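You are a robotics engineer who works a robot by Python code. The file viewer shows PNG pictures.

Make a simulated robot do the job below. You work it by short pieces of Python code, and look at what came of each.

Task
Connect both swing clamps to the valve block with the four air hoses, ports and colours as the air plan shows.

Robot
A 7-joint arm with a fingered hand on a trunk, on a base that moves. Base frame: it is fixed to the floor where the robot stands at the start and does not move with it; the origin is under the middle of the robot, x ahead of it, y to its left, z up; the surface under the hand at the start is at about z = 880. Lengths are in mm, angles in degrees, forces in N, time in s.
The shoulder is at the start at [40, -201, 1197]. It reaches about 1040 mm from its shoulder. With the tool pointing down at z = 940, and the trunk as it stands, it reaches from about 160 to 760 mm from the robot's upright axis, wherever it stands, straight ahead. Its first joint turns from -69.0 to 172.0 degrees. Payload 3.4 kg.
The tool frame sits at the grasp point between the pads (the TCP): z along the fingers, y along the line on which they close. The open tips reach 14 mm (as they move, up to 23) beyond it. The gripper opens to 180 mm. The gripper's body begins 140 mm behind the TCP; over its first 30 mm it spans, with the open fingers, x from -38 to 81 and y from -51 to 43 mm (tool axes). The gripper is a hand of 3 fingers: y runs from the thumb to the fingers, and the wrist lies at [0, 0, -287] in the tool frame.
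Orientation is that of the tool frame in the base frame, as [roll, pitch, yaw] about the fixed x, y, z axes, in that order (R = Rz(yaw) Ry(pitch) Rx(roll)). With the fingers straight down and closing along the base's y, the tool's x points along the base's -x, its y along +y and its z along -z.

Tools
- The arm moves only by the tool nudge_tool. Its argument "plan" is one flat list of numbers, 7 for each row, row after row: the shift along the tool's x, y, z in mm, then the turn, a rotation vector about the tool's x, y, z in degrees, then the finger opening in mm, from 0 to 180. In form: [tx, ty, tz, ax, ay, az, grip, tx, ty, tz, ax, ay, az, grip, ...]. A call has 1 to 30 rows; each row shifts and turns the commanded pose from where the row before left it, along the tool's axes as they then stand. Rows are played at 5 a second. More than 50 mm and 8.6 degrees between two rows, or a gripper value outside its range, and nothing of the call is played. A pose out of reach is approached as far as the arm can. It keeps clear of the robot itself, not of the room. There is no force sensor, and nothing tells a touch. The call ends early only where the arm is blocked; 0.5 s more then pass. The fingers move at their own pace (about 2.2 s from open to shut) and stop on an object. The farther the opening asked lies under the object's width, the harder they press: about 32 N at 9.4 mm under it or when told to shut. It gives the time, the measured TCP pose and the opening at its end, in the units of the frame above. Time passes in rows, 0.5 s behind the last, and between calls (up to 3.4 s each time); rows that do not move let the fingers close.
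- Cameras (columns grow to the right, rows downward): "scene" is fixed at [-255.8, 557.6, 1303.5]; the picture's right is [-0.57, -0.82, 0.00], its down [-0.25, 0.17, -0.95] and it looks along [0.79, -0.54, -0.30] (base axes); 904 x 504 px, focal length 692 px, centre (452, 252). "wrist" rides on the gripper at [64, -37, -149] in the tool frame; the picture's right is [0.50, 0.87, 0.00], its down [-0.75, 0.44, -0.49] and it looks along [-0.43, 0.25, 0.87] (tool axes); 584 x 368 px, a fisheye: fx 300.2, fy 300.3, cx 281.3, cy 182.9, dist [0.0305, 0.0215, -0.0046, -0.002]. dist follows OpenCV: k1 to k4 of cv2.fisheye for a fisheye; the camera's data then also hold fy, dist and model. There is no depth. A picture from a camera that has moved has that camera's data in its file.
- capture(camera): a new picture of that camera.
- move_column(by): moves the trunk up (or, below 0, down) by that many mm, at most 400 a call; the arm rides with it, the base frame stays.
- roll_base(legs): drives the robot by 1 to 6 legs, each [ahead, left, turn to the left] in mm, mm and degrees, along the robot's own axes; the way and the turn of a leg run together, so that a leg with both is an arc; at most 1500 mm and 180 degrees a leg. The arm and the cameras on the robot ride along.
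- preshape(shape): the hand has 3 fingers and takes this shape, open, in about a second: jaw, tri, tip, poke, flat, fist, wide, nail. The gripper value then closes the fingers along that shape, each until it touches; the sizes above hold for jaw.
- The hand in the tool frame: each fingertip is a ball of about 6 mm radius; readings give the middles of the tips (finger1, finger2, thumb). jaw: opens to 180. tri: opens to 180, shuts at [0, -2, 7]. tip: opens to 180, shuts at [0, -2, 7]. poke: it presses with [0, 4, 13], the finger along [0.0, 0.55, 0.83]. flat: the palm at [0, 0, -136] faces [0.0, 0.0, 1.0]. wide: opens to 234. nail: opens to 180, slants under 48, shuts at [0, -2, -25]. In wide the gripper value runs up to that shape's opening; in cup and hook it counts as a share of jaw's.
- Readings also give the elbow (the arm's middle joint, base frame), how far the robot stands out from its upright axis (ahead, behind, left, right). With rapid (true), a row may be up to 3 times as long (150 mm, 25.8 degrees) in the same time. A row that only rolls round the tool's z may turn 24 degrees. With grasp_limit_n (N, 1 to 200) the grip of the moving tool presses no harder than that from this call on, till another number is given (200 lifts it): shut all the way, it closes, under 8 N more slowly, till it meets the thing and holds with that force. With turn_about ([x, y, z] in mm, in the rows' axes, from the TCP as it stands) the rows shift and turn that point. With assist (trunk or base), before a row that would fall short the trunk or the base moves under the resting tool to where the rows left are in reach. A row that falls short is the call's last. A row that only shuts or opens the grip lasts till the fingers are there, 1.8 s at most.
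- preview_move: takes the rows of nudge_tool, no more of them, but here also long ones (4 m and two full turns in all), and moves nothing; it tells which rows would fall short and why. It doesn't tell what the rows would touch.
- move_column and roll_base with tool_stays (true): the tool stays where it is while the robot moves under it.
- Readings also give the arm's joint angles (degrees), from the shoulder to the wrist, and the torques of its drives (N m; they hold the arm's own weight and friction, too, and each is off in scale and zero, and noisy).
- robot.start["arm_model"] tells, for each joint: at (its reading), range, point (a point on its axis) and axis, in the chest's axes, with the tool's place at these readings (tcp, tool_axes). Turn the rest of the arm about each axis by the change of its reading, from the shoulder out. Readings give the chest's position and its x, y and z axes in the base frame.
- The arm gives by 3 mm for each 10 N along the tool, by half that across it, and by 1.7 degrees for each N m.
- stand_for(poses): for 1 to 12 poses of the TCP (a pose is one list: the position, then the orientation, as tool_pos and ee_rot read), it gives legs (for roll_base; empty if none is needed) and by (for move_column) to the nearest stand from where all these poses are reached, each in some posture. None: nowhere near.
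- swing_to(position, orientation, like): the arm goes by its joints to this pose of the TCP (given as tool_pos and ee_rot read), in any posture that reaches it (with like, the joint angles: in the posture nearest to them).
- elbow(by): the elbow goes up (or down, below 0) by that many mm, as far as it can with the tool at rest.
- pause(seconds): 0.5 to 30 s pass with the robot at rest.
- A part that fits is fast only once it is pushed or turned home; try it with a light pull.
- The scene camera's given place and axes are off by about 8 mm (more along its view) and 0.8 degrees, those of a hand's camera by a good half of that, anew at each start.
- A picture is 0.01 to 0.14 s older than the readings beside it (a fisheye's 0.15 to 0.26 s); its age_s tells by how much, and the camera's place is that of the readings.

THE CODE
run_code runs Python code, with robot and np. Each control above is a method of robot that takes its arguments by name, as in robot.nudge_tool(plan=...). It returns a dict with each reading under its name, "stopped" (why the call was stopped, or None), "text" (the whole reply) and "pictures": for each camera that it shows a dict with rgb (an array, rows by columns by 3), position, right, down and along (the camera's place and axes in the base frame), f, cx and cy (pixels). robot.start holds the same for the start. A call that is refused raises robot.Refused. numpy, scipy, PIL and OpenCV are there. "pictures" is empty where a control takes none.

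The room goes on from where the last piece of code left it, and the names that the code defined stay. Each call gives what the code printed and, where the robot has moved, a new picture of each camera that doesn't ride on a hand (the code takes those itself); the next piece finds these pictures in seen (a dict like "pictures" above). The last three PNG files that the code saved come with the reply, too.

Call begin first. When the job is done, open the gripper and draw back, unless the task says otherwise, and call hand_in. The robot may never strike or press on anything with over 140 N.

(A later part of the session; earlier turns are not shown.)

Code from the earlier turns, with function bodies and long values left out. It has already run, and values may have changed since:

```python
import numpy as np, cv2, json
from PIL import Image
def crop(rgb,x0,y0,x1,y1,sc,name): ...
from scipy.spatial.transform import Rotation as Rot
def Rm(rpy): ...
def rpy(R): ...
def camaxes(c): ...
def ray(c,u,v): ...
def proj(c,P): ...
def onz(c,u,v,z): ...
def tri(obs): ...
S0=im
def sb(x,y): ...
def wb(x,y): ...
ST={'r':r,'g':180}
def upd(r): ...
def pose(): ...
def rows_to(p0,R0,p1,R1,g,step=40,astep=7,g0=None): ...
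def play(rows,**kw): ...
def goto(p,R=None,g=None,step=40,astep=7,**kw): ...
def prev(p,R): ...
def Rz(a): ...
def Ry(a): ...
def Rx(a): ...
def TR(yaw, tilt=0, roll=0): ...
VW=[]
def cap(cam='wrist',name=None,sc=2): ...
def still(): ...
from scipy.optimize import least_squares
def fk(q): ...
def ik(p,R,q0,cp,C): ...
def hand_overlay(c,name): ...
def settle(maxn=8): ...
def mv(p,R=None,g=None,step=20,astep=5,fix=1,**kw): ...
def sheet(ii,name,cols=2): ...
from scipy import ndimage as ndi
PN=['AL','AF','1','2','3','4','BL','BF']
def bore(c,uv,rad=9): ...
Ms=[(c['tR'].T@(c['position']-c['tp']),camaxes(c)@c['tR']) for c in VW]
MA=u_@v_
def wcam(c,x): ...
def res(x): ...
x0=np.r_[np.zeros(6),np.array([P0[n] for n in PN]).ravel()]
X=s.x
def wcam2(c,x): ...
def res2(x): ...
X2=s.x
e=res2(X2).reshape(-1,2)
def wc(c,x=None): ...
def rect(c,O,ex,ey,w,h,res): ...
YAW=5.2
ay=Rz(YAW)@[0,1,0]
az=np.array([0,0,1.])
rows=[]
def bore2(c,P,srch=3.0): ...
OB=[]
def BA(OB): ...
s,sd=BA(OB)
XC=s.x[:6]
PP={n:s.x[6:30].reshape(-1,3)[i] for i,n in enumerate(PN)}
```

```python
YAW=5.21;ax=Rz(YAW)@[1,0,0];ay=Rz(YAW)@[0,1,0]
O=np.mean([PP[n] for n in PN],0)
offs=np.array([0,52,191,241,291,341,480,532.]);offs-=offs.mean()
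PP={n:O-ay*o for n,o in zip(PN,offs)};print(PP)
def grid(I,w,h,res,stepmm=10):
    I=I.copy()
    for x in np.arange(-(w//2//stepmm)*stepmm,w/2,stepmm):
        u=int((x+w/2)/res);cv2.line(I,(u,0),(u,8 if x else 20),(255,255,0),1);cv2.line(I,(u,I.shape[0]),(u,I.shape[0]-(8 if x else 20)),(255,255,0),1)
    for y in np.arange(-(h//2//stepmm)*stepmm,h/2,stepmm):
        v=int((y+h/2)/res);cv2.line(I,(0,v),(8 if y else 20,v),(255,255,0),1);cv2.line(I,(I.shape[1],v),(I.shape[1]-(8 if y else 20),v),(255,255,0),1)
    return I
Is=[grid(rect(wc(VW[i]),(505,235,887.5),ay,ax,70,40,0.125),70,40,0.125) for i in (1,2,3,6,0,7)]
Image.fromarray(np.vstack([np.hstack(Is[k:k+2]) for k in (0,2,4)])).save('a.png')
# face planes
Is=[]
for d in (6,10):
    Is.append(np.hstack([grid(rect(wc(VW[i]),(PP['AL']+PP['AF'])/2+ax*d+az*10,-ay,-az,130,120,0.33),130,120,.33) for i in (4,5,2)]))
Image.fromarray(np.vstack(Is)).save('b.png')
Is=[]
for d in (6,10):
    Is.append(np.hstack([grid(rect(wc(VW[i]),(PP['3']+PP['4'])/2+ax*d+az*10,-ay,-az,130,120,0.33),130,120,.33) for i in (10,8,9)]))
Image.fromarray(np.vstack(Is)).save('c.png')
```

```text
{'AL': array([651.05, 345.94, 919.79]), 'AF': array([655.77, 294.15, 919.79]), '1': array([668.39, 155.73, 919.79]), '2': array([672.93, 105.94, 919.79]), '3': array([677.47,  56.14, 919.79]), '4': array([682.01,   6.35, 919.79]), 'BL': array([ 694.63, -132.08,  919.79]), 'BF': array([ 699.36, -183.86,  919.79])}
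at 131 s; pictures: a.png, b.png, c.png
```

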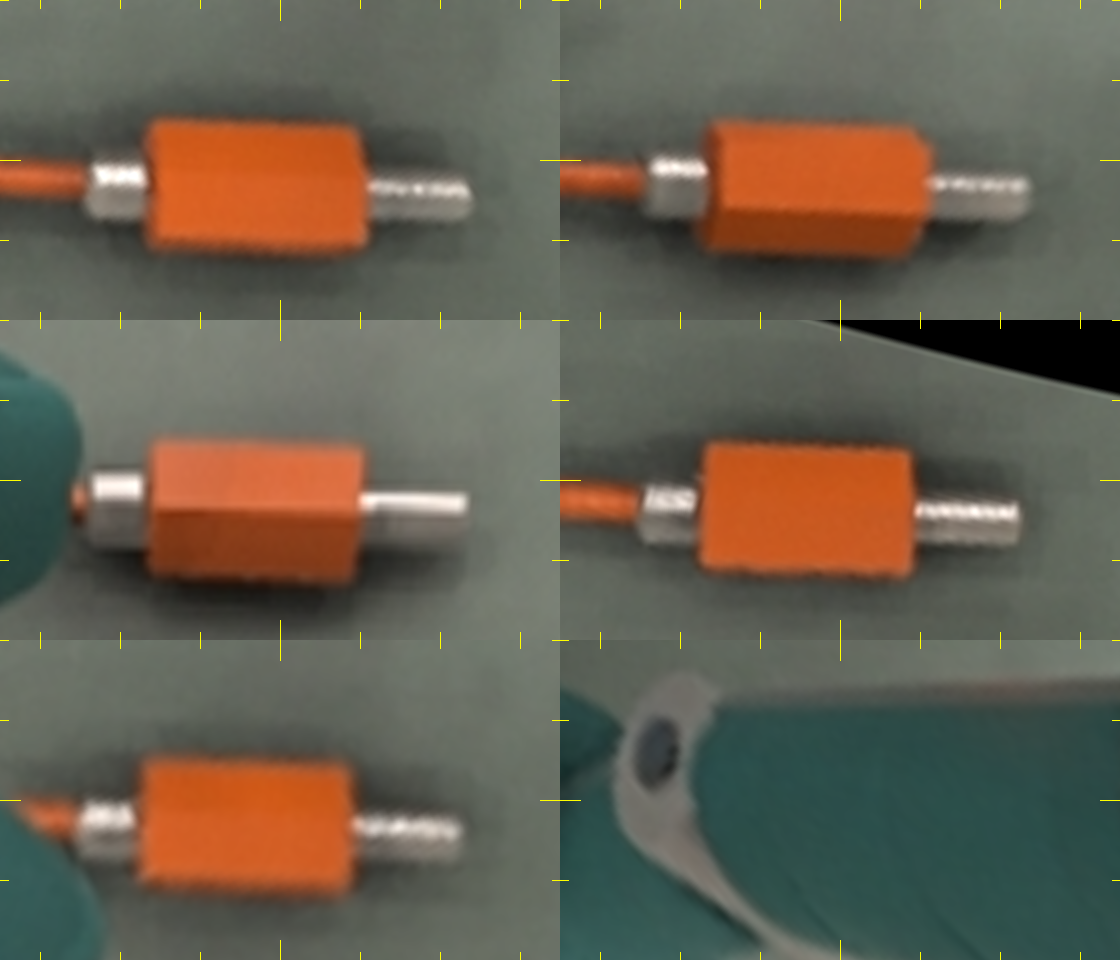

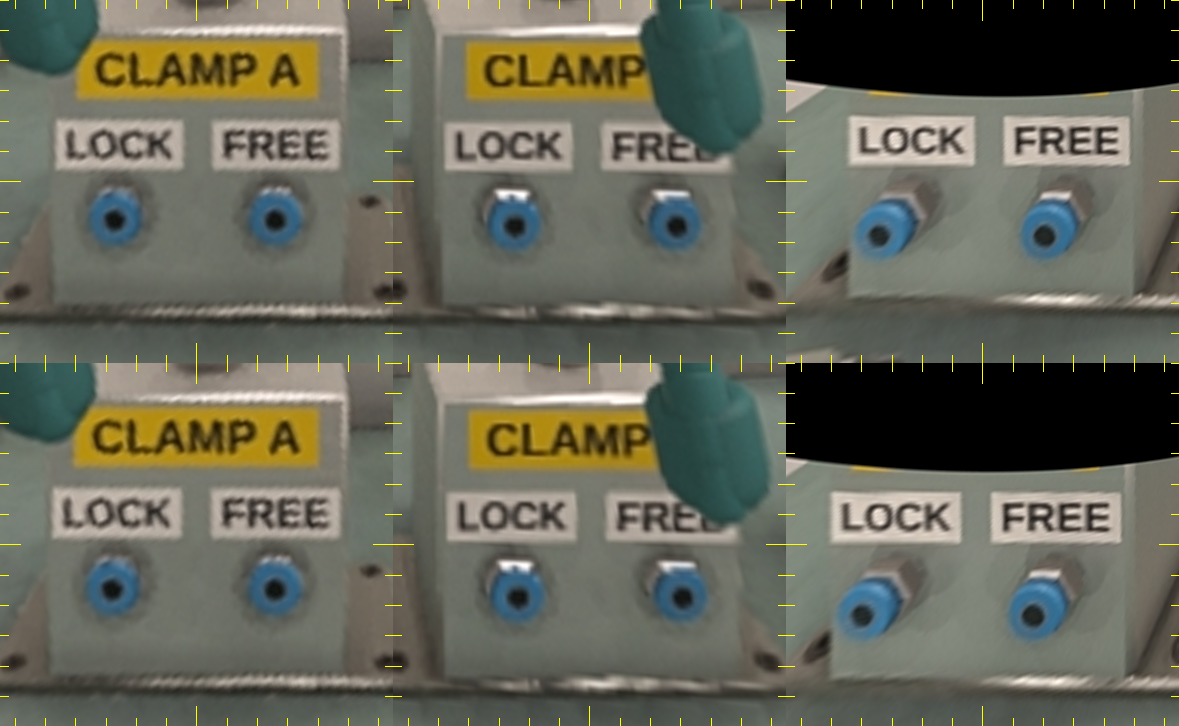

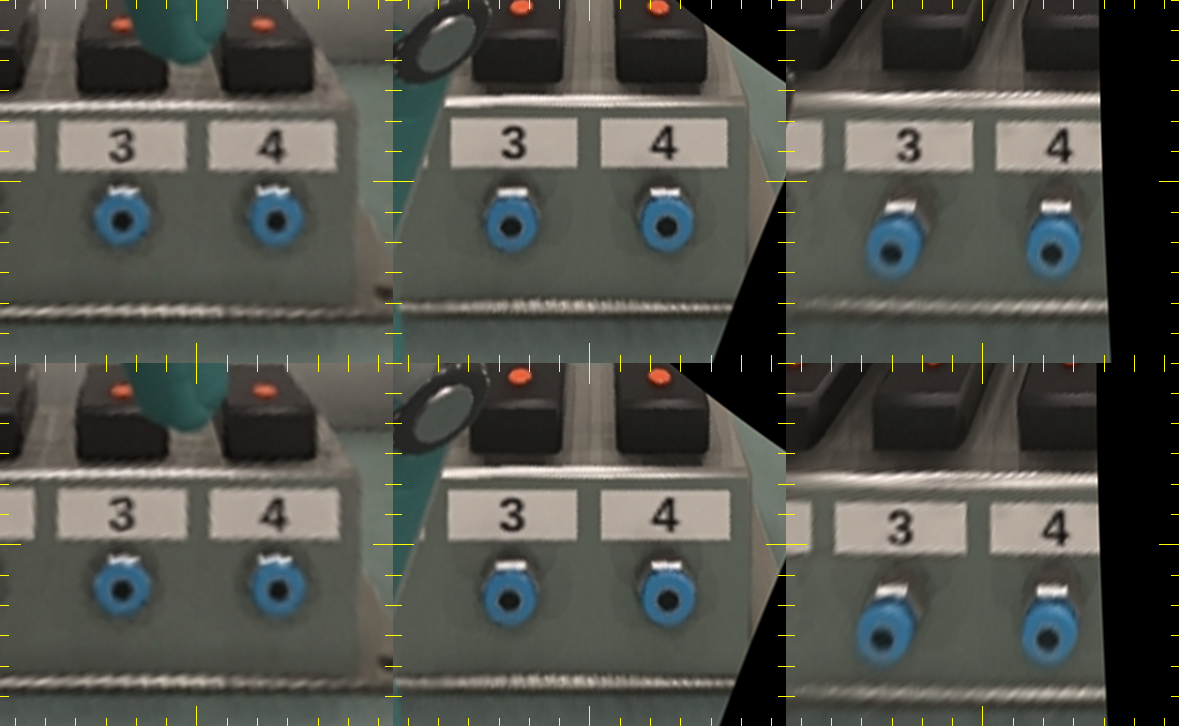

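```python
mv((560,60,1000),TR(5,0),g=30,fix=0)
mv((560,230,960),TR(5,0),fix=0)
mv((565,230,910),TR(5,0))
def step(d,g=None,n=1,rot=(0,0,0),wait=0,**kw):
    p,R=pose()
    if g is None: g=ST['g']
    ST['g']=g
    row=list(R.T@np.array(d,float)/n)+list(R.T@np.array(rot,float)/n)+[g]
    return play([row]*n+[[0]*6+[g]]*wait,**kw)
z0=pose()[0][2];print(pose()[0])
for i in range(1,11):
    r=step((0,0,-2),wait=2);print(z0-2*i,r['tool_pos'],r['fingertips'],r['joint torques'])
    if r['tool_pos'][2]-(z0-2*i)>2.5: break
c=cap('scene');uv=proj(c,c['tp']);crop(c['rgb'],int(uv[0]-60),int(uv[1]-70),int(uv[0]+60),int(uv[1]+30),8,'a.png')
```

```text
off by [1.6 1.  1.6] 0.4
off by [-3.1 -0.9 -1.1] 0.1
[564.9 230.5 909.5]
907.5 [566.1, 232.0, 908.5] [[18.1, 10.1, 8.5], [-18.2, 9.5, 7.1], [0.1, -21.4, 7.3]] [27.41, 0.44, 5.88, -2.54, -0.91, -0.12, 0.02]
905.5 [567.7, 230.5, 906.0] [[18.1, 10.1, 8.5], [-18.2, 9.5, 7.1], [0.1, -21.4, 7.3]] [27.29, 0.49, 5.32, -2.52, -0.75, -0.07, 0.02]
903.5 [566.3, 231.4, 902.1] [[18.1, 10.1, 8.5], [-18.2, 9.5, 7.1], [0.1, -21.4, 7.3]] [27.58, 0.05, 5.73, -2.24, -0.92, -0.05, -0.1]
901.5 [566.1, 231.0, 900.9] [[18.1, 10.1, 8.5], [-18.2, 9.5, 7.1], [0.1, -21.4, 7.3]] [27.85, 0.34, 5.57, -2.4, -0.83, -0.08, 0.03]
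899.5 [566.9, 231.4, 898.5] [[18.1, 10.1, 8.5], [-18.2, 9.5, 7.1], [0.1, -21.4, 7.3]] [28.41, -0.07, 5.35, -2.75, -0.85, -0.1, -0.07]
897.5 [564.6, 231.3, 896.5] [[18.1, 10.1, 8.5], [-18.2, 9.5, 7.1], [0.1, -21.4, 7.3]] [28.17, -0.53, 5.19, -2.03, -0.84, -0.07, 0.04]
895.5 [565.5, 230.4, 894.5] [[18.6, 10.6, 8.7], [-18.2, 9.5, 7.1], [0.1, -21.4, 7.3]] [26.69, -0.44, 4.82, -2.72, -0.75, -0.22, -0.09]
893.5 [564.9, 231.9, 893.8] [[19.1, 11.1, 7.6], [-18.2, 11.0, 7.1], [0.1, -21.4, 7.3]] [26.05, -0.54, 4.51, -2.41, -0.61, -0.11, 0.02]
891.5 [564.6, 232.2, 894.1] [[18.3, 11.0, 6.7], [-19.2, 9.3, 7.2], [0.1, -21.4, 7.3]] [24.75, -0.35, 3.58, -1.33, -0.51, 0.13, 0.0]
at 150 s; pictures: scene, a.png
```

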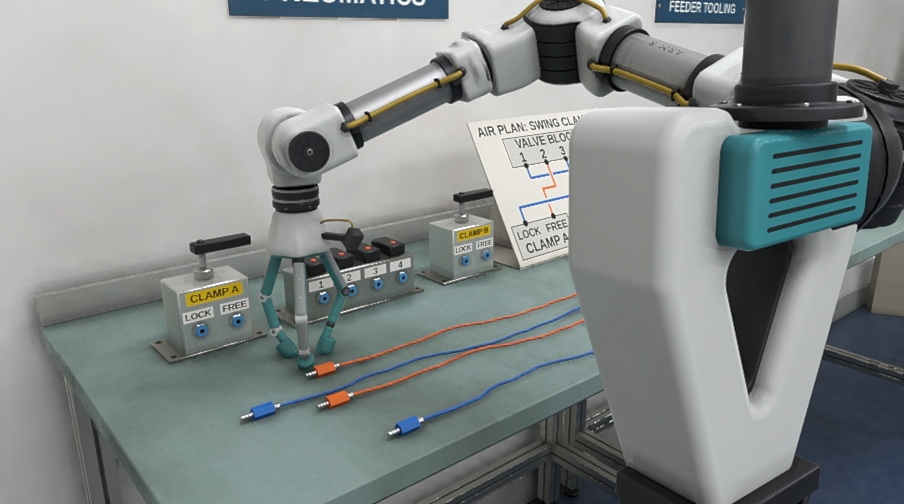

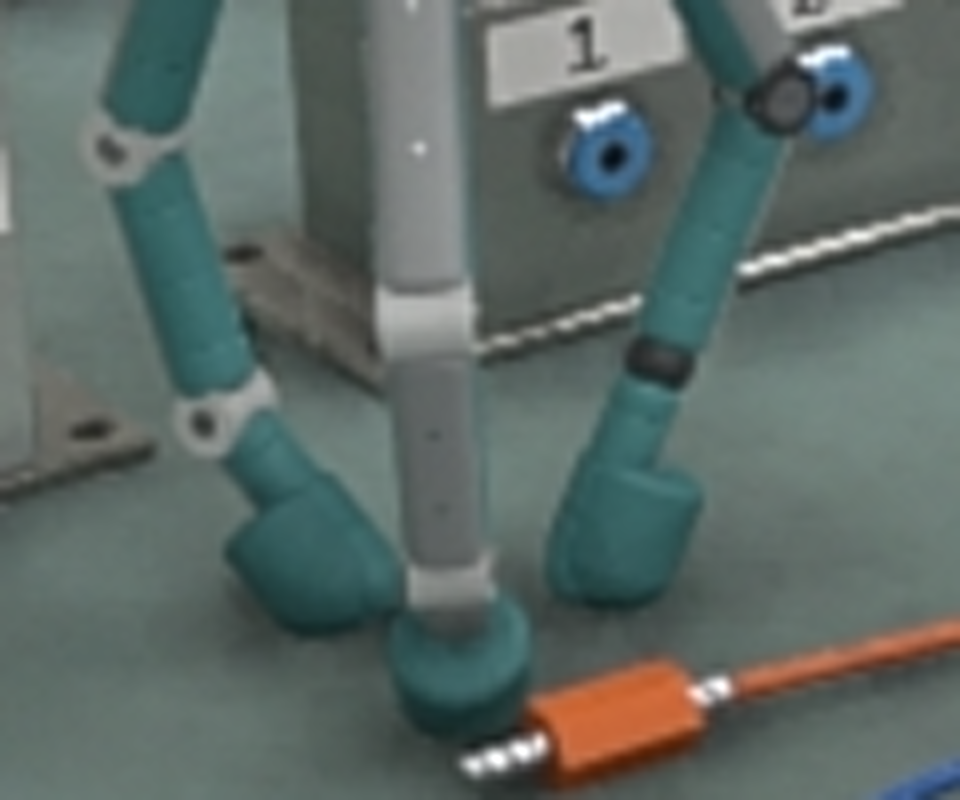

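```python
step((0,0,40),n=3);settle()
ZP=887.6
def frame(yaw,pitch=0,roll=0): return Rz(yaw)@Ry(-pitch)@Rx(roll)   # pitch>0 nose up
def prism(r,x0,x1,n,ph=90):
    a=np.radians(ph+np.arange(n)*360/n);return np.array([[x,r*np.cos(t),r*np.sin(t)] for x in (x0,x1) for t in a])
BODY=prism(8.3,-13,13,6);NIP=prism(3.0,13,26,16);FER=prism(4.25,-20.5,-13,16)
def colmask(rgb,col):
    I=rgb.astype(np.float32);R_,G_,B_=I[...,0],I[...,1],I[...,2];S=R_+G_+B_+20
    if col=='o': return np.clip(((R_-G_)/S-0.03)/0.2,0,1)
    return np.clip(((B_-G_)/S-0.02)/0.15,0,1)
def sdist(poly,G):
    h=cv2.convexHull(poly.astype(np.float32))[:,0,:].astype(float);c=h.mean(0)
    e=np.roll(h,-1,0)-h;n=np.c_[e[:,1],-e[:,0]];n/=np.linalg.norm(n,axis=1)[:,None]+1e-9
    n*=np.sign(((h-c)*n).sum(1))[:,None]
    return (G@n.T-(h*n).sum(1)).max(1)
def fit_table(cs,col,p0,yaw0,z=None):
    data=[]
    for c in cs:
        cc=cam(c);uv=proj(cc,BODY@frame(yaw0).T+p0);x0,y0=(uv.min(0)-10).astype(int);x1,y1=(uv.max(0)+11).astype(int)
        x0=max(x0,0);y0=max(y0,0);x1=min(x1,c['rgb'].shape[1]);y1=min(y1,c['rgb'].shape[0])
        m=colmask(c['rgb'][y0:y1,x0:x1],col);yy,xx=np.mgrid[y0:y1,x0:x1];data.append((cc,np.c_[xx.ravel(),yy.ravel()].astype(float),m.ravel()))
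    def f(x,w):
        P=np.array([x[0],x[1],x[3] if z is None else z]);o=[]
        for cc,G,m in data:
            d=sdist(proj(cc,BODY@frame(x[2]).T+P),G);o.append(1/(1+np.exp(np.clip((d-x[4])/w,-30,30)))-m)
        return np.r_[np.concatenate(o),x[4]*.5,(x[3]-ZP)*.01]
    x=np.array([p0[0],p0[1],yaw0,p0[2],0])
    for w in (1.5,0.5): x=least_squares(f,x,args=(w,),diff_step=None).x
    return np.array([x[0],x[1],x[3] if z is None else z]),x[2],np.sqrt((f(x,.5)**2).mean())
SC={k:S0[k] for k in ('position','right','down','along','f','cx','cy')}
def cam(c):
    if c.get('model')=='fisheye': return wc(c)
    d=dict(c);d.update(SC);return d
def overlay(c,P,F,half=45,sc=6,extra=(),ctr=None,draw=True):
    cc=cam(c);uv=proj(cc,P if ctr is None else ctr);x0,y0=int(uv[0]-half),int(uv[1]-half)
    I=cv2.copyMakeBorder(c['rgb'],200,200,200,200,cv2.BORDER_CONSTANT)[y0+200:y0+200+2*half,x0+200:x0+200+2*half]
    I=cv2.resize(I,None,fx=sc,fy=sc,interpolation=cv2.INTER_CUBIC)
    if draw:
      for V in [BODY@F.T+P,NIP@F.T+P,FER@F.T+P]+list(extra):
        q=(proj(cc,V)-[x0,y0]+.5)*sc-.5;h=cv2.convexHull((q*16).astype(np.int32))
        cv2.polylines(I,[h],True,(255,255,0),1,cv2.LINE_AA,4)
    return I
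def save(Is,name,cols=None):
    cols=cols or len(Is);Is=list(Is)
    while len(Is)%cols: Is.append(Is[0]*0)
    Image.fromarray(np.vstack([np.hstack(Is[k:k+cols]) for k in range(0,len(Is),cols)])).save(name)
PL={}
PL['o1']=fit_table([VW[i] for i in (0,1,2,3,6)],'o',np.array([509,232,ZP]),97)
PL['o2']=fit_table([VW[i] for i in (1,2,3,7)],'o',np.array([428,252,ZP]),97)
PL['b1']=fit_table([VW[i] for i in (3,4,8)],'b',np.array([452,335,ZP]),97)
PL['b2']=fit_table([VW[i] for i in (3,8,9)],'b',np.array([331,214,ZP]),97)
print(PL)
save([overlay(VW[i],PL[n][0],frame(PL[n][1]),half=45,sc=4) for n,i in [('o1',1),('o1',2),('o1',3),('o1',6),('o2',1),('o2',3),('b1',4),('b2',3),('b2',8)]],'a.png',3)
```

```text
{'o1': (array([509.09, 231.81, 886.27]), np.float64(93.43144969837725), np.float64(0.12414840648052865)), 'o2': (array([426.95, 252.81, 886.33]), np.float64(94.08690933737323), np.float64(0.19734369375623023)), 'b1': (array([453.15, 336.94, 886.29]), np.float64(92.3838768039831), np.float64(0.14671035687310702)), 'b2': (array([329.63, 213.33, 888.38]), np.float64(95.28441777156151), np.float64(0.1665164063240804))}
at 152 s; pictures: scene, a.png
```

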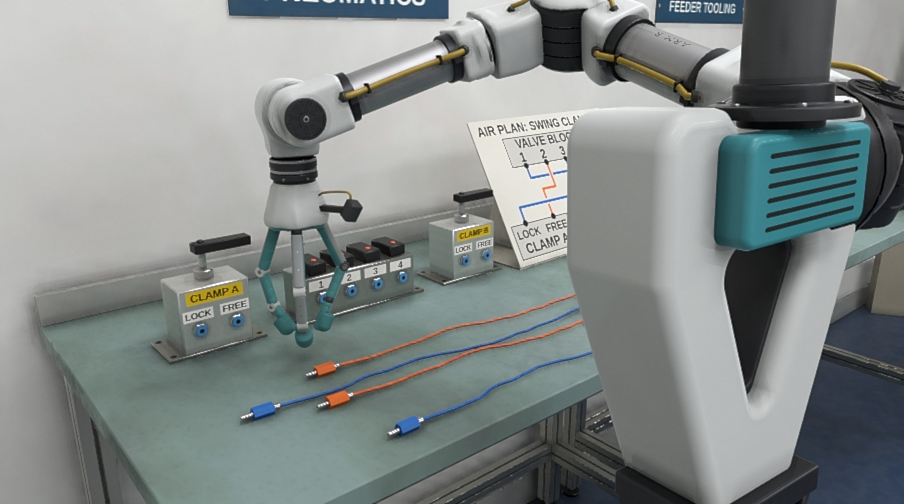

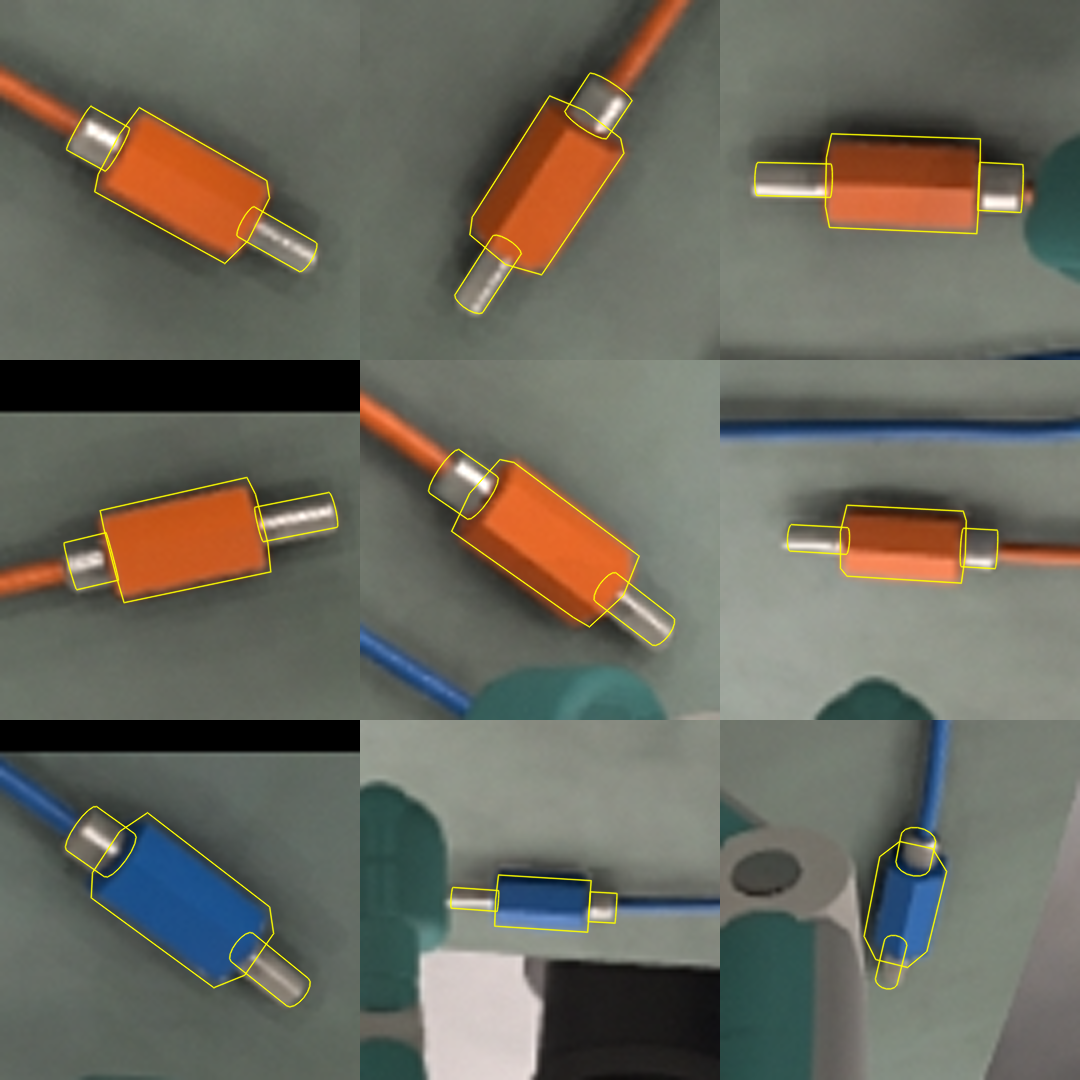

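```python
P,yw,_=PL['o1'];F=frame(yw)
for i in (0,1,2,3,6):
    d=F.T@(cam(VW[i])['position']-P);print(i,np.degrees(np.arctan2(d[1],d[2])))
Is=[]
for ph in (0,90):
    B=prism(8.1,-13,13,6,ph)
    for i in (1,2,3):
        ex=[(B[[k,k+6,k]])@F.T+P for k in range(6) if (np.r_[0,B[k,1:]]@(F.T@(cam(VW[i])['position']-P)))>0]
        I=overlay(VW[i],P,F,half=32,sc=6,draw=False);uv=proj(cam(VW[i]),P);x0,y0=int(uv[0]-32),int(uv[1]-32)
        for V in ex:
            q=((proj(cam(VW[i]),V)-[x0,y0]+.5)*6-.5).astype(int)
            for a in q[:2]: cv2.circle(I,tuple(a),2,(255,255,0),-1)
        Is.append(I)
save(Is,'a.png',3)
```

```text
0 18.603741807542807
1 18.57170163254968
2 -11.051546098873585
3 -31.911744286865982
6 23.21885361486445
at 152 s; pictures: a.png
```

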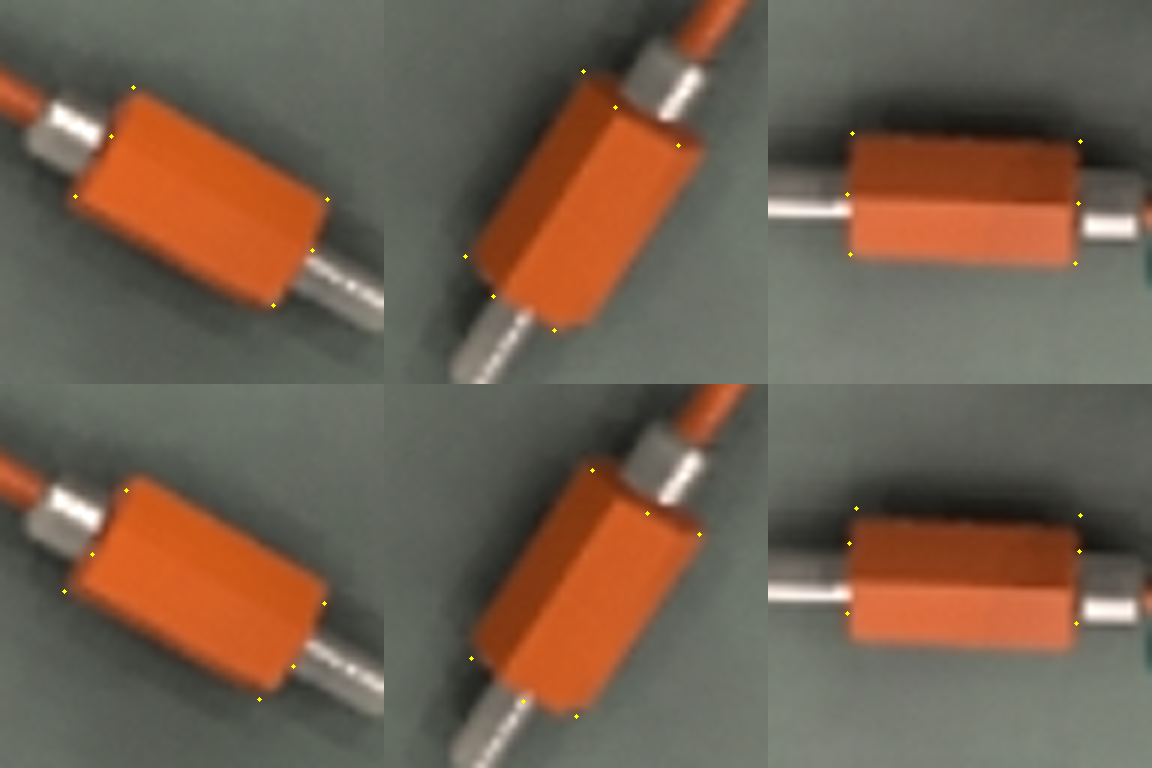

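```python
BODY=prism(8.1,-13,13,6,0);ZP=886.8
PL['o1']=fit_table([VW[i] for i in (0,1,2,3,6)],'o',np.array([509,232,ZP]),94)
PL['o2']=fit_table([VW[i] for i in (1,2,3,7)],'o',np.array([428,252,ZP]),94)
PL['b1']=fit_table([VW[i] for i in (3,4,8)],'b',np.array([452,335,ZP]),94)
PL['b2']=fit_table([VW[i] for i in (3,8,9)],'b',np.array([331,214,ZP]),94,z=ZP)
print(PL)
sc0={'AL':sb(186,483),'AF':sb(294,453),'1':sb(552,384),'2':sb(635,362),'3':sb(713,341),'4':sb(789,322),'BL':sb(976,271),'BF':sb(1041,256)}
def darkc(rgb,u,v,rad=2.6):
    s=6;h=10;u0,v0=int(round(u)),int(round(v));J=cv2.resize(rgb[v0-h:v0+h+1,u0-h:u0+h+1,2].astype(np.float32),None,fx=s,fy=s,interpolation=cv2.INTER_CUBIC)
    yy,xx=(np.mgrid[:J.shape[0],:J.shape[1]]+.5)/s-.5-h;xx+=u0;yy+=v0
    for i in range(6):
        rr=np.hypot(xx-u,yy-v);b=np.median(J[(rr>rad)&(rr<rad+1.2)]);w=np.clip(.8*b-J,0,None)*(rr<rad+.6);u,v=(w*xx).sum()/w.sum(),(w*yy).sum()/w.sum()
    return np.array([u,v])
SO=[(PP[n],darkc(S0['rgb'],*sc0[n])) for n in PN]
def cen(rgb,col,u,v,h=22):
    m=colmask(rgb[v-h:v+h,u-h:u+h],col);s=4;m=cv2.resize(m,None,fx=s,fy=s,interpolation=cv2.INTER_LINEAR)>0.5
    m=ndi.binary_opening(m,np.ones((9,9)),iterations=2);lab,n=ndi.label(m);m=lab==lab[h*s,h*s];y,x=ndi.center_of_mass(m);return np.array([(x+.5)/s-.5+u-h,(y+.5)/s-.5+v-h])
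for n,p in [('o1',(325,369)),('b1',(263,411)),('o2',(338,399)),('b2',(408,426))]: SO.append((PL[n][0],cen(S0['rgb'],n[0],*p)))
def scam(x):
    d={k:S0[k] for k in ('f','cx','cy')};d['position']=S0['position']+x[:3];d['right'],d['down'],d['along']=Rot.from_rotvec(x[3:6],degrees=True).as_matrix()@camaxes(S0);return d
wts=np.array([1/.2]*8+[1/.4]*3+[1/.8])
def fs(x): return np.r_[((proj(scam(x),[a for a,b in SO])-[b for a,b in SO])*wts[:,None]).ravel(),x[:3]/10,x[3:]/.8]
s=least_squares(fs,np.zeros(6));XS=s.x;print(XS);print((proj(scam(XS),[a for a,b in SO])-[b for a,b in SO]).T)
SC=scam(XS)
save([overlay(S0,PL[n][0],frame(PL[n][1]),half=32,sc=8) for n in PL],'a.png',2)
```

```text
{'o1': (array([509.14, 231.73, 886.51]), np.float64(92.72460463796455), np.float64(0.11818559512660388)), 'o2': (array([426.97, 253.13, 886.33]), np.float64(92.81461933679827), np.float64(0.1837468201536355)), 'b1': (array([453.14, 337.03, 886.41]), np.float64(93.09112398138217), np.float64(0.1573166770740461)), 'b2': (array([327.79, 215.12, 886.8 ]), np.float64(93.21347849323325), np.float64(0.1599379275803188))}
[-5.48  8.29 -7.45 -0.49 -0.48 -0.46]
[[-0.07  0.07  0.15  0.16  0.12  0.08 -0.09 -0.25 -0.14 -0.8   0.28  0.05]
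 [ 0.04  0.01 -0.06 -0.06 -0.03 -0.03 -0.    0.06 -0.07  0.21  0.24 -0.6 ]]
at 152 s; pictures: a.png
```

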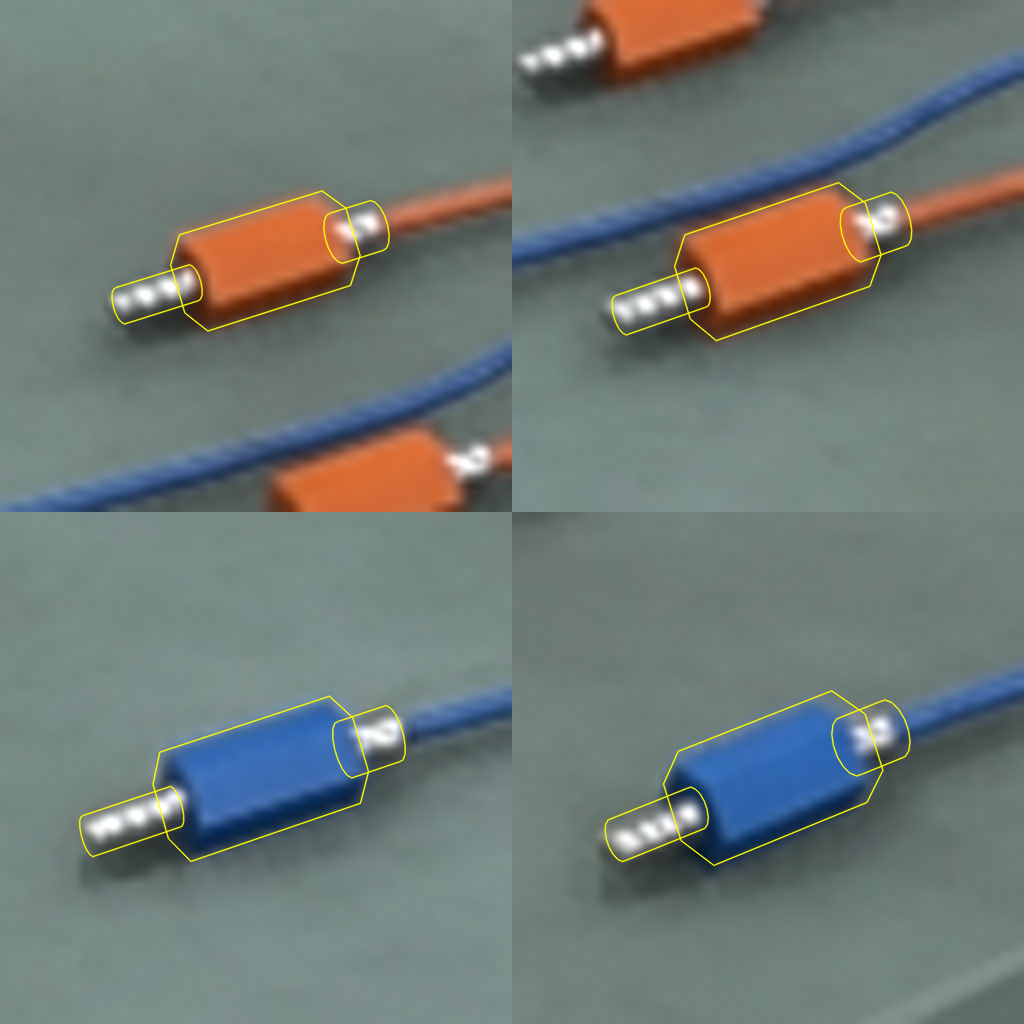

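```python
pS=np.array([380,330,1150.])
d=pS-SC['position'];hd=np.degrees(np.arctan2(d[1],d[0]));print(hd)
mv((450,280,1050),TR(hd,0),g=19,fix=0)
mv(pS,TR(hd,0),fix=0);c1=cap('scene');print(ST['r']['fingertips'])
mv(pS,TR(hd+60,0),fix=0);c2=cap('scene')
def prof(c,e):
    R=c['tR'];I=rect(cam(c),c['tp']+R@(np.array(e)*35+[0,0,-35]),R@e,R[:,2],100,120,0.125)
    for x in range(-10,90,10):
        u=int((x-35+50)/.125);cv2.line(I,(u,0),(u,I.shape[0]),(255,255,0) if x else (255,0,0),1);cv2.putText(I,str(x),(u+2,12),0,.4,(0,0,0))
    for z in range(-90,30,10):
        v=int((z+35+60)/.125);cv2.line(I,(0,v),(I.shape[1],v),(255,255,0) if z else (255,0,0),1);cv2.putText(I,str(z),(2,v-2),0,.4,(0,0,0))
    return I
save([prof(c1,np.array([0,-1.,0]))],'a.png');save([prof(c2,np.array([-.866,.5,0]))],'b.png')
```

```text
-20.19598291261879
off by [0.8 0.8 2.9] 0.6
[[13.7, 8.6, 7.1], [-14.4, 7.7, 7.5], [0.0, -15.3, 7.8]]
at 162 s; pictures: scene, a.png, b.png
```

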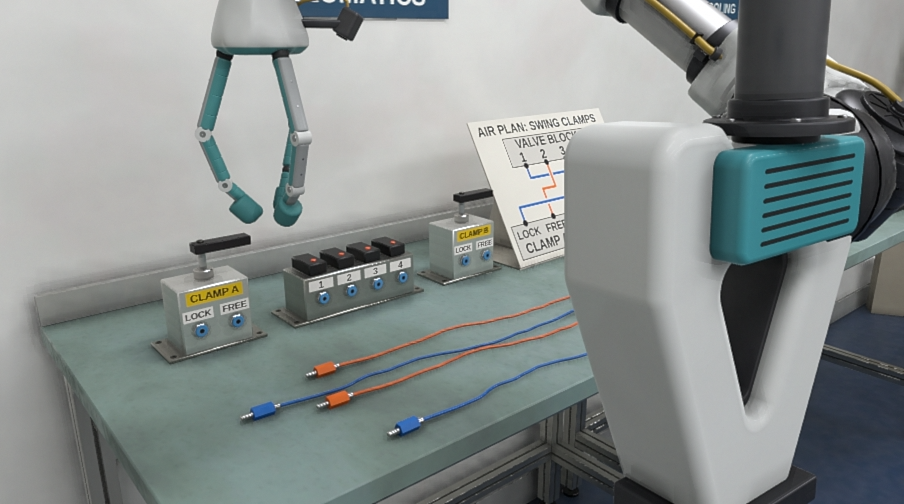

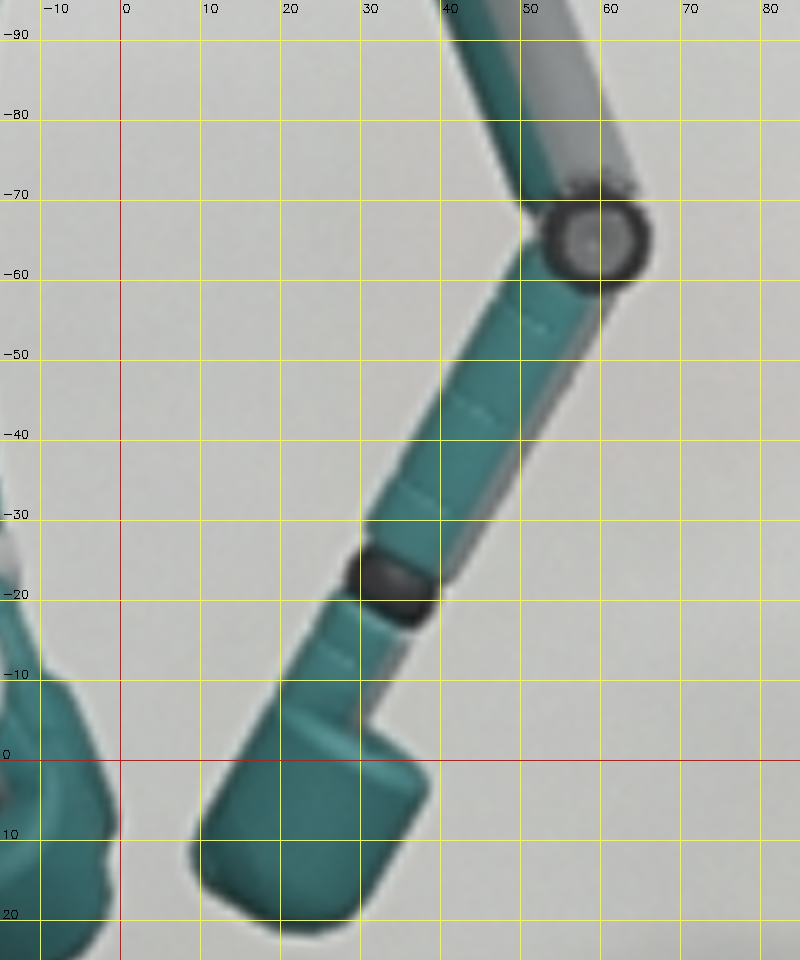

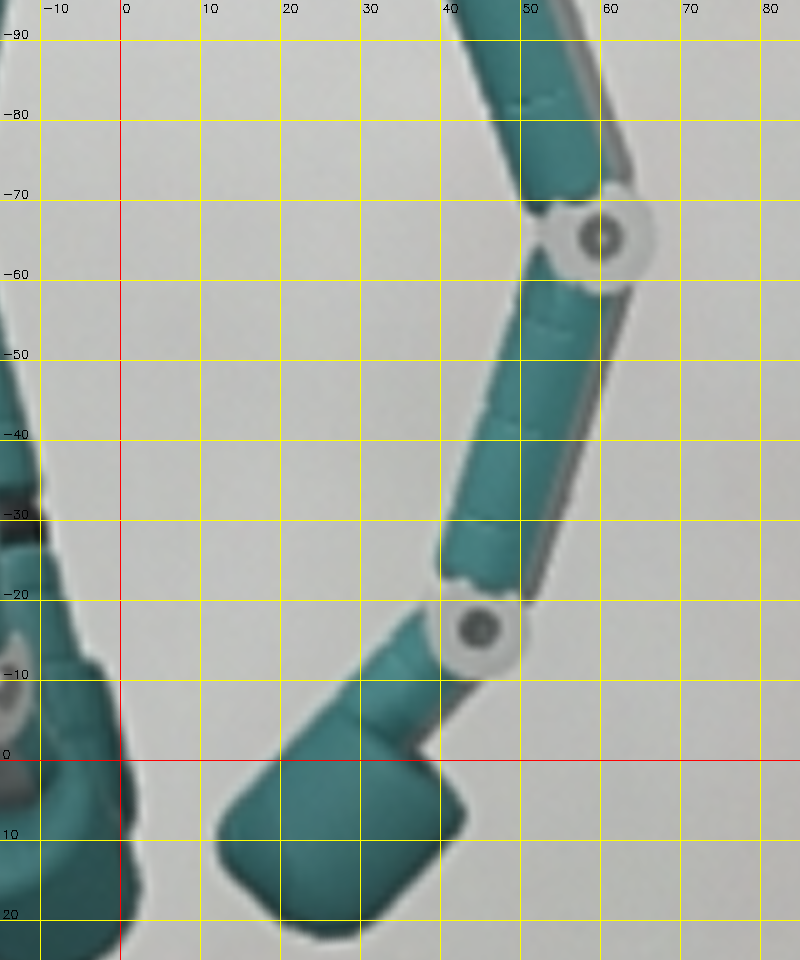

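```python
def tips(r=None):
    r=r or ST['r'];return np.array(r['tool_pos'])+np.array(r['fingertips'])@Rm(r['ee_rot']).T
Rt=TR(5,35)@Rz(-30)
mv((560,230,1000),Rt,g=30,fix=0)
mv((580,230,925),Rt,fix=0)
z0=pose()[0][2];print(tips())
for i in range(1,16):
    r=step((0,0,-2),wait=2);print(round(z0-2*i,1),r['tool_pos'],tips()[0],r['fingertips'][0],r['joint torques'])
    if r['tool_pos'][2]-(z0-2*i)>2.2 or tips()[0][2]<884 or abs(r['fingertips'][0][0]-18.3)>3: break
c=cap('scene');save([overlay(c,c['tp'],np.eye(3),half=50,sc=8,draw=False)],'a.png')
step((0,0,40),n=3);settle();
```

```text
off by [ 0.5  0.8 -1.5] 0.2
[[567.32 229.38 905.71]
 [592.01 250.77 924.32]
 [595.78 213.73 923.45]]
921.5 [580.5, 230.5, 922.0] [567.32 229.08 904.21] [18.4, 10.3, 6.9] [24.46, -0.13, 5.41, -0.93, -1.08, -0.17, -0.07]
919.5 [579.1, 230.1, 920.5] [565.92 228.68 902.71] [18.4, 10.3, 6.9] [24.24, -0.66, 5.35, -0.82, -1.08, -0.32, -0.04]
917.5 [579.1, 229.0, 918.9] [565.92 227.58 901.11] [18.4, 10.3, 6.9] [24.48, -0.25, 5.41, -0.42, -1.06, -0.37, 0.01]
915.5 [580.6, 230.0, 916.4] [567.42 228.58 898.61] [18.4, 10.3, 6.9] [24.23, -0.97, 5.31, -1.0, -1.04, -0.29, 0.02]
913.5 [580.7, 230.4, 916.2] [567.52 228.98 898.41] [18.4, 10.3, 6.9] [24.31, -0.27, 5.44, -0.79, -1.06, -0.31, -0.01]
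at 176 s; pictures: scene, a.png
```

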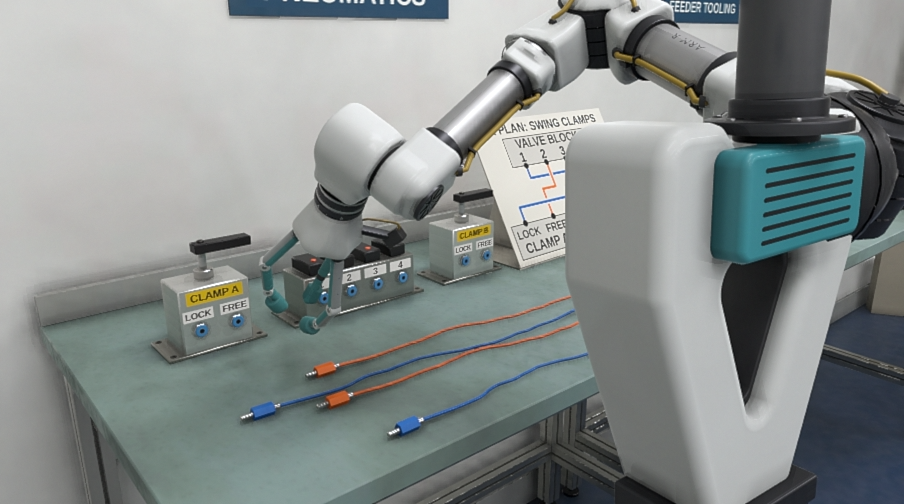

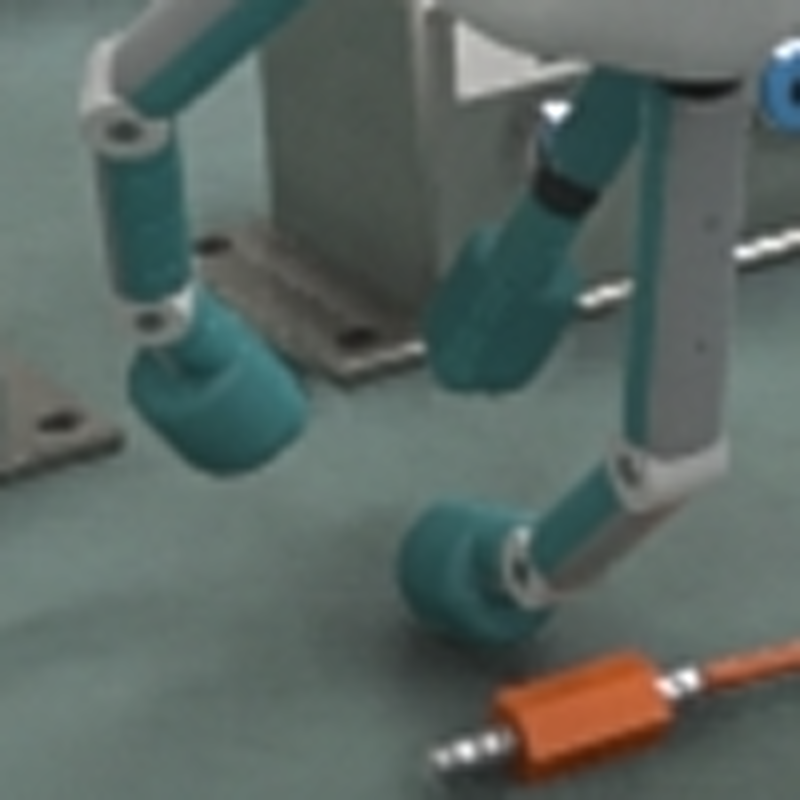

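```python
mv((580,230,920),Rt,fix=0)
z0=pose()[0][2];t0=np.array(ST['r']['joint torques']);print(tips(),t0)
for i in range(1,16):
    r=step((0,0,-1.5),wait=2);dt=np.array(r['joint torques'])-t0;print(round(z0-1.5*i,1),r['tool_pos'],tips()[0],r['fingertips'][0],dt)
    if dt[0]<-2 or tips()[0][2]<884 or abs(r['fingertips'][0][0]-18.3)>3: break
c=cap('scene');save([overlay(c,c['tp'],np.eye(3),half=50,sc=8,draw=False)],'a.png')
step((0,0,40),n=3);settle();
```

```text
off by [-0.7  2.9  0. ] 0.6
[[566.04 231.52 902.27]
 [591.06 252.74 920.64]
 [594.37 215.64 920.01]] [24.98 -0.5   5.73 -1.13 -0.94 -0.31 -0.06]
918.5 [579.1, 231.6, 920.3] [565.84 230.22 902.57] [18.4, 10.3, 6.9] [-0.78  0.34 -0.02 -0.03 -0.06 -0.03  0.09]
917.0 [581.8, 229.6, 918.7] [568.54 228.22 900.97] [18.4, 10.3, 6.9] [-0.45  0.03  0.15  0.09  0.01  0.09  0.05]
915.5 [581.0, 230.6, 915.9] [567.74 229.22 898.17] [18.4, 10.3, 6.9] [-0.69  0.47 -0.57 -0.06 -0.14  0.07  0.07]
914.0 [579.7, 230.5, 914.2] [566.44 229.12 896.47] [18.4, 10.3, 6.9] [-0.61  0.47 -0.13  0.17 -0.05 -0.02  0.12]
912.5 [580.9, 230.0, 914.5] [567.64 228.62 896.77] [18.4, 10.3, 6.9] [-0.98 -0.5  -0.56  0.2  -0.08  0.02  0.02]
911.0 [580.7, 229.6, 912.9] [567.44 228.22 895.17] [18.4, 10.3, 6.9] [-0.88  0.2  -0.12  0.13 -0.02  0.01  0.05]
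909.5 [580.0, 230.1, 911.4] [566.74 228.72 893.67] [18.4, 10.3, 6.9] [-0.67  0.63 -0.23  0.56 -0.13  0.08 -0.05]
908.0 [581.0, 228.6, 910.4] [567.74 227.22 892.67] [18.4, 10.3, 6.9] [-0.85  0.42 -0.07  0.48 -0.06  0.04 -0.02]
906.5 [582.7, 229.9, 909.3] [569.44 228.52 891.57] [18.4, 10.3, 6.9] [-0.25  0.45 -0.47  0.75 -0.19  0.09  0.02]
905.0 [581.2, 230.5, 906.1] [567.94 229.12 888.37] [18.4, 10.3, 6.9] [-0.28 -0.67 -0.31  0.66 -0.07  0.    0.09]
903.5 [581.8, 228.8, 904.4] [568.54 227.42 886.67] [18.4, 10.3, 6.9] [-0.37  0.5  -0.56  0.36 -0.14  0.07  0.12]
902.0 [581.7, 229.5, 903.4] [568.68 227.59 886.54] [18.1, 9.5, 6.3] [ 0.14  0.26 -0.32  0.73  0.12  0.11  0.02]
900.5 [581.2, 229.5, 902.9] [569.01 228.66 885.33] [17.3, 10.2, 7.4] [-1.12 -0.59 -1.12  0.92  0.35  0.14 -0.05]
899.0 [579.7, 230.2, 903.1] [567.49 229.37 885.54] [17.3, 10.2, 7.4] [-2.68  0.08 -1.39  0.84  0.54  0.28 -0.04]
at 191 s; pictures: scene, a.png
```

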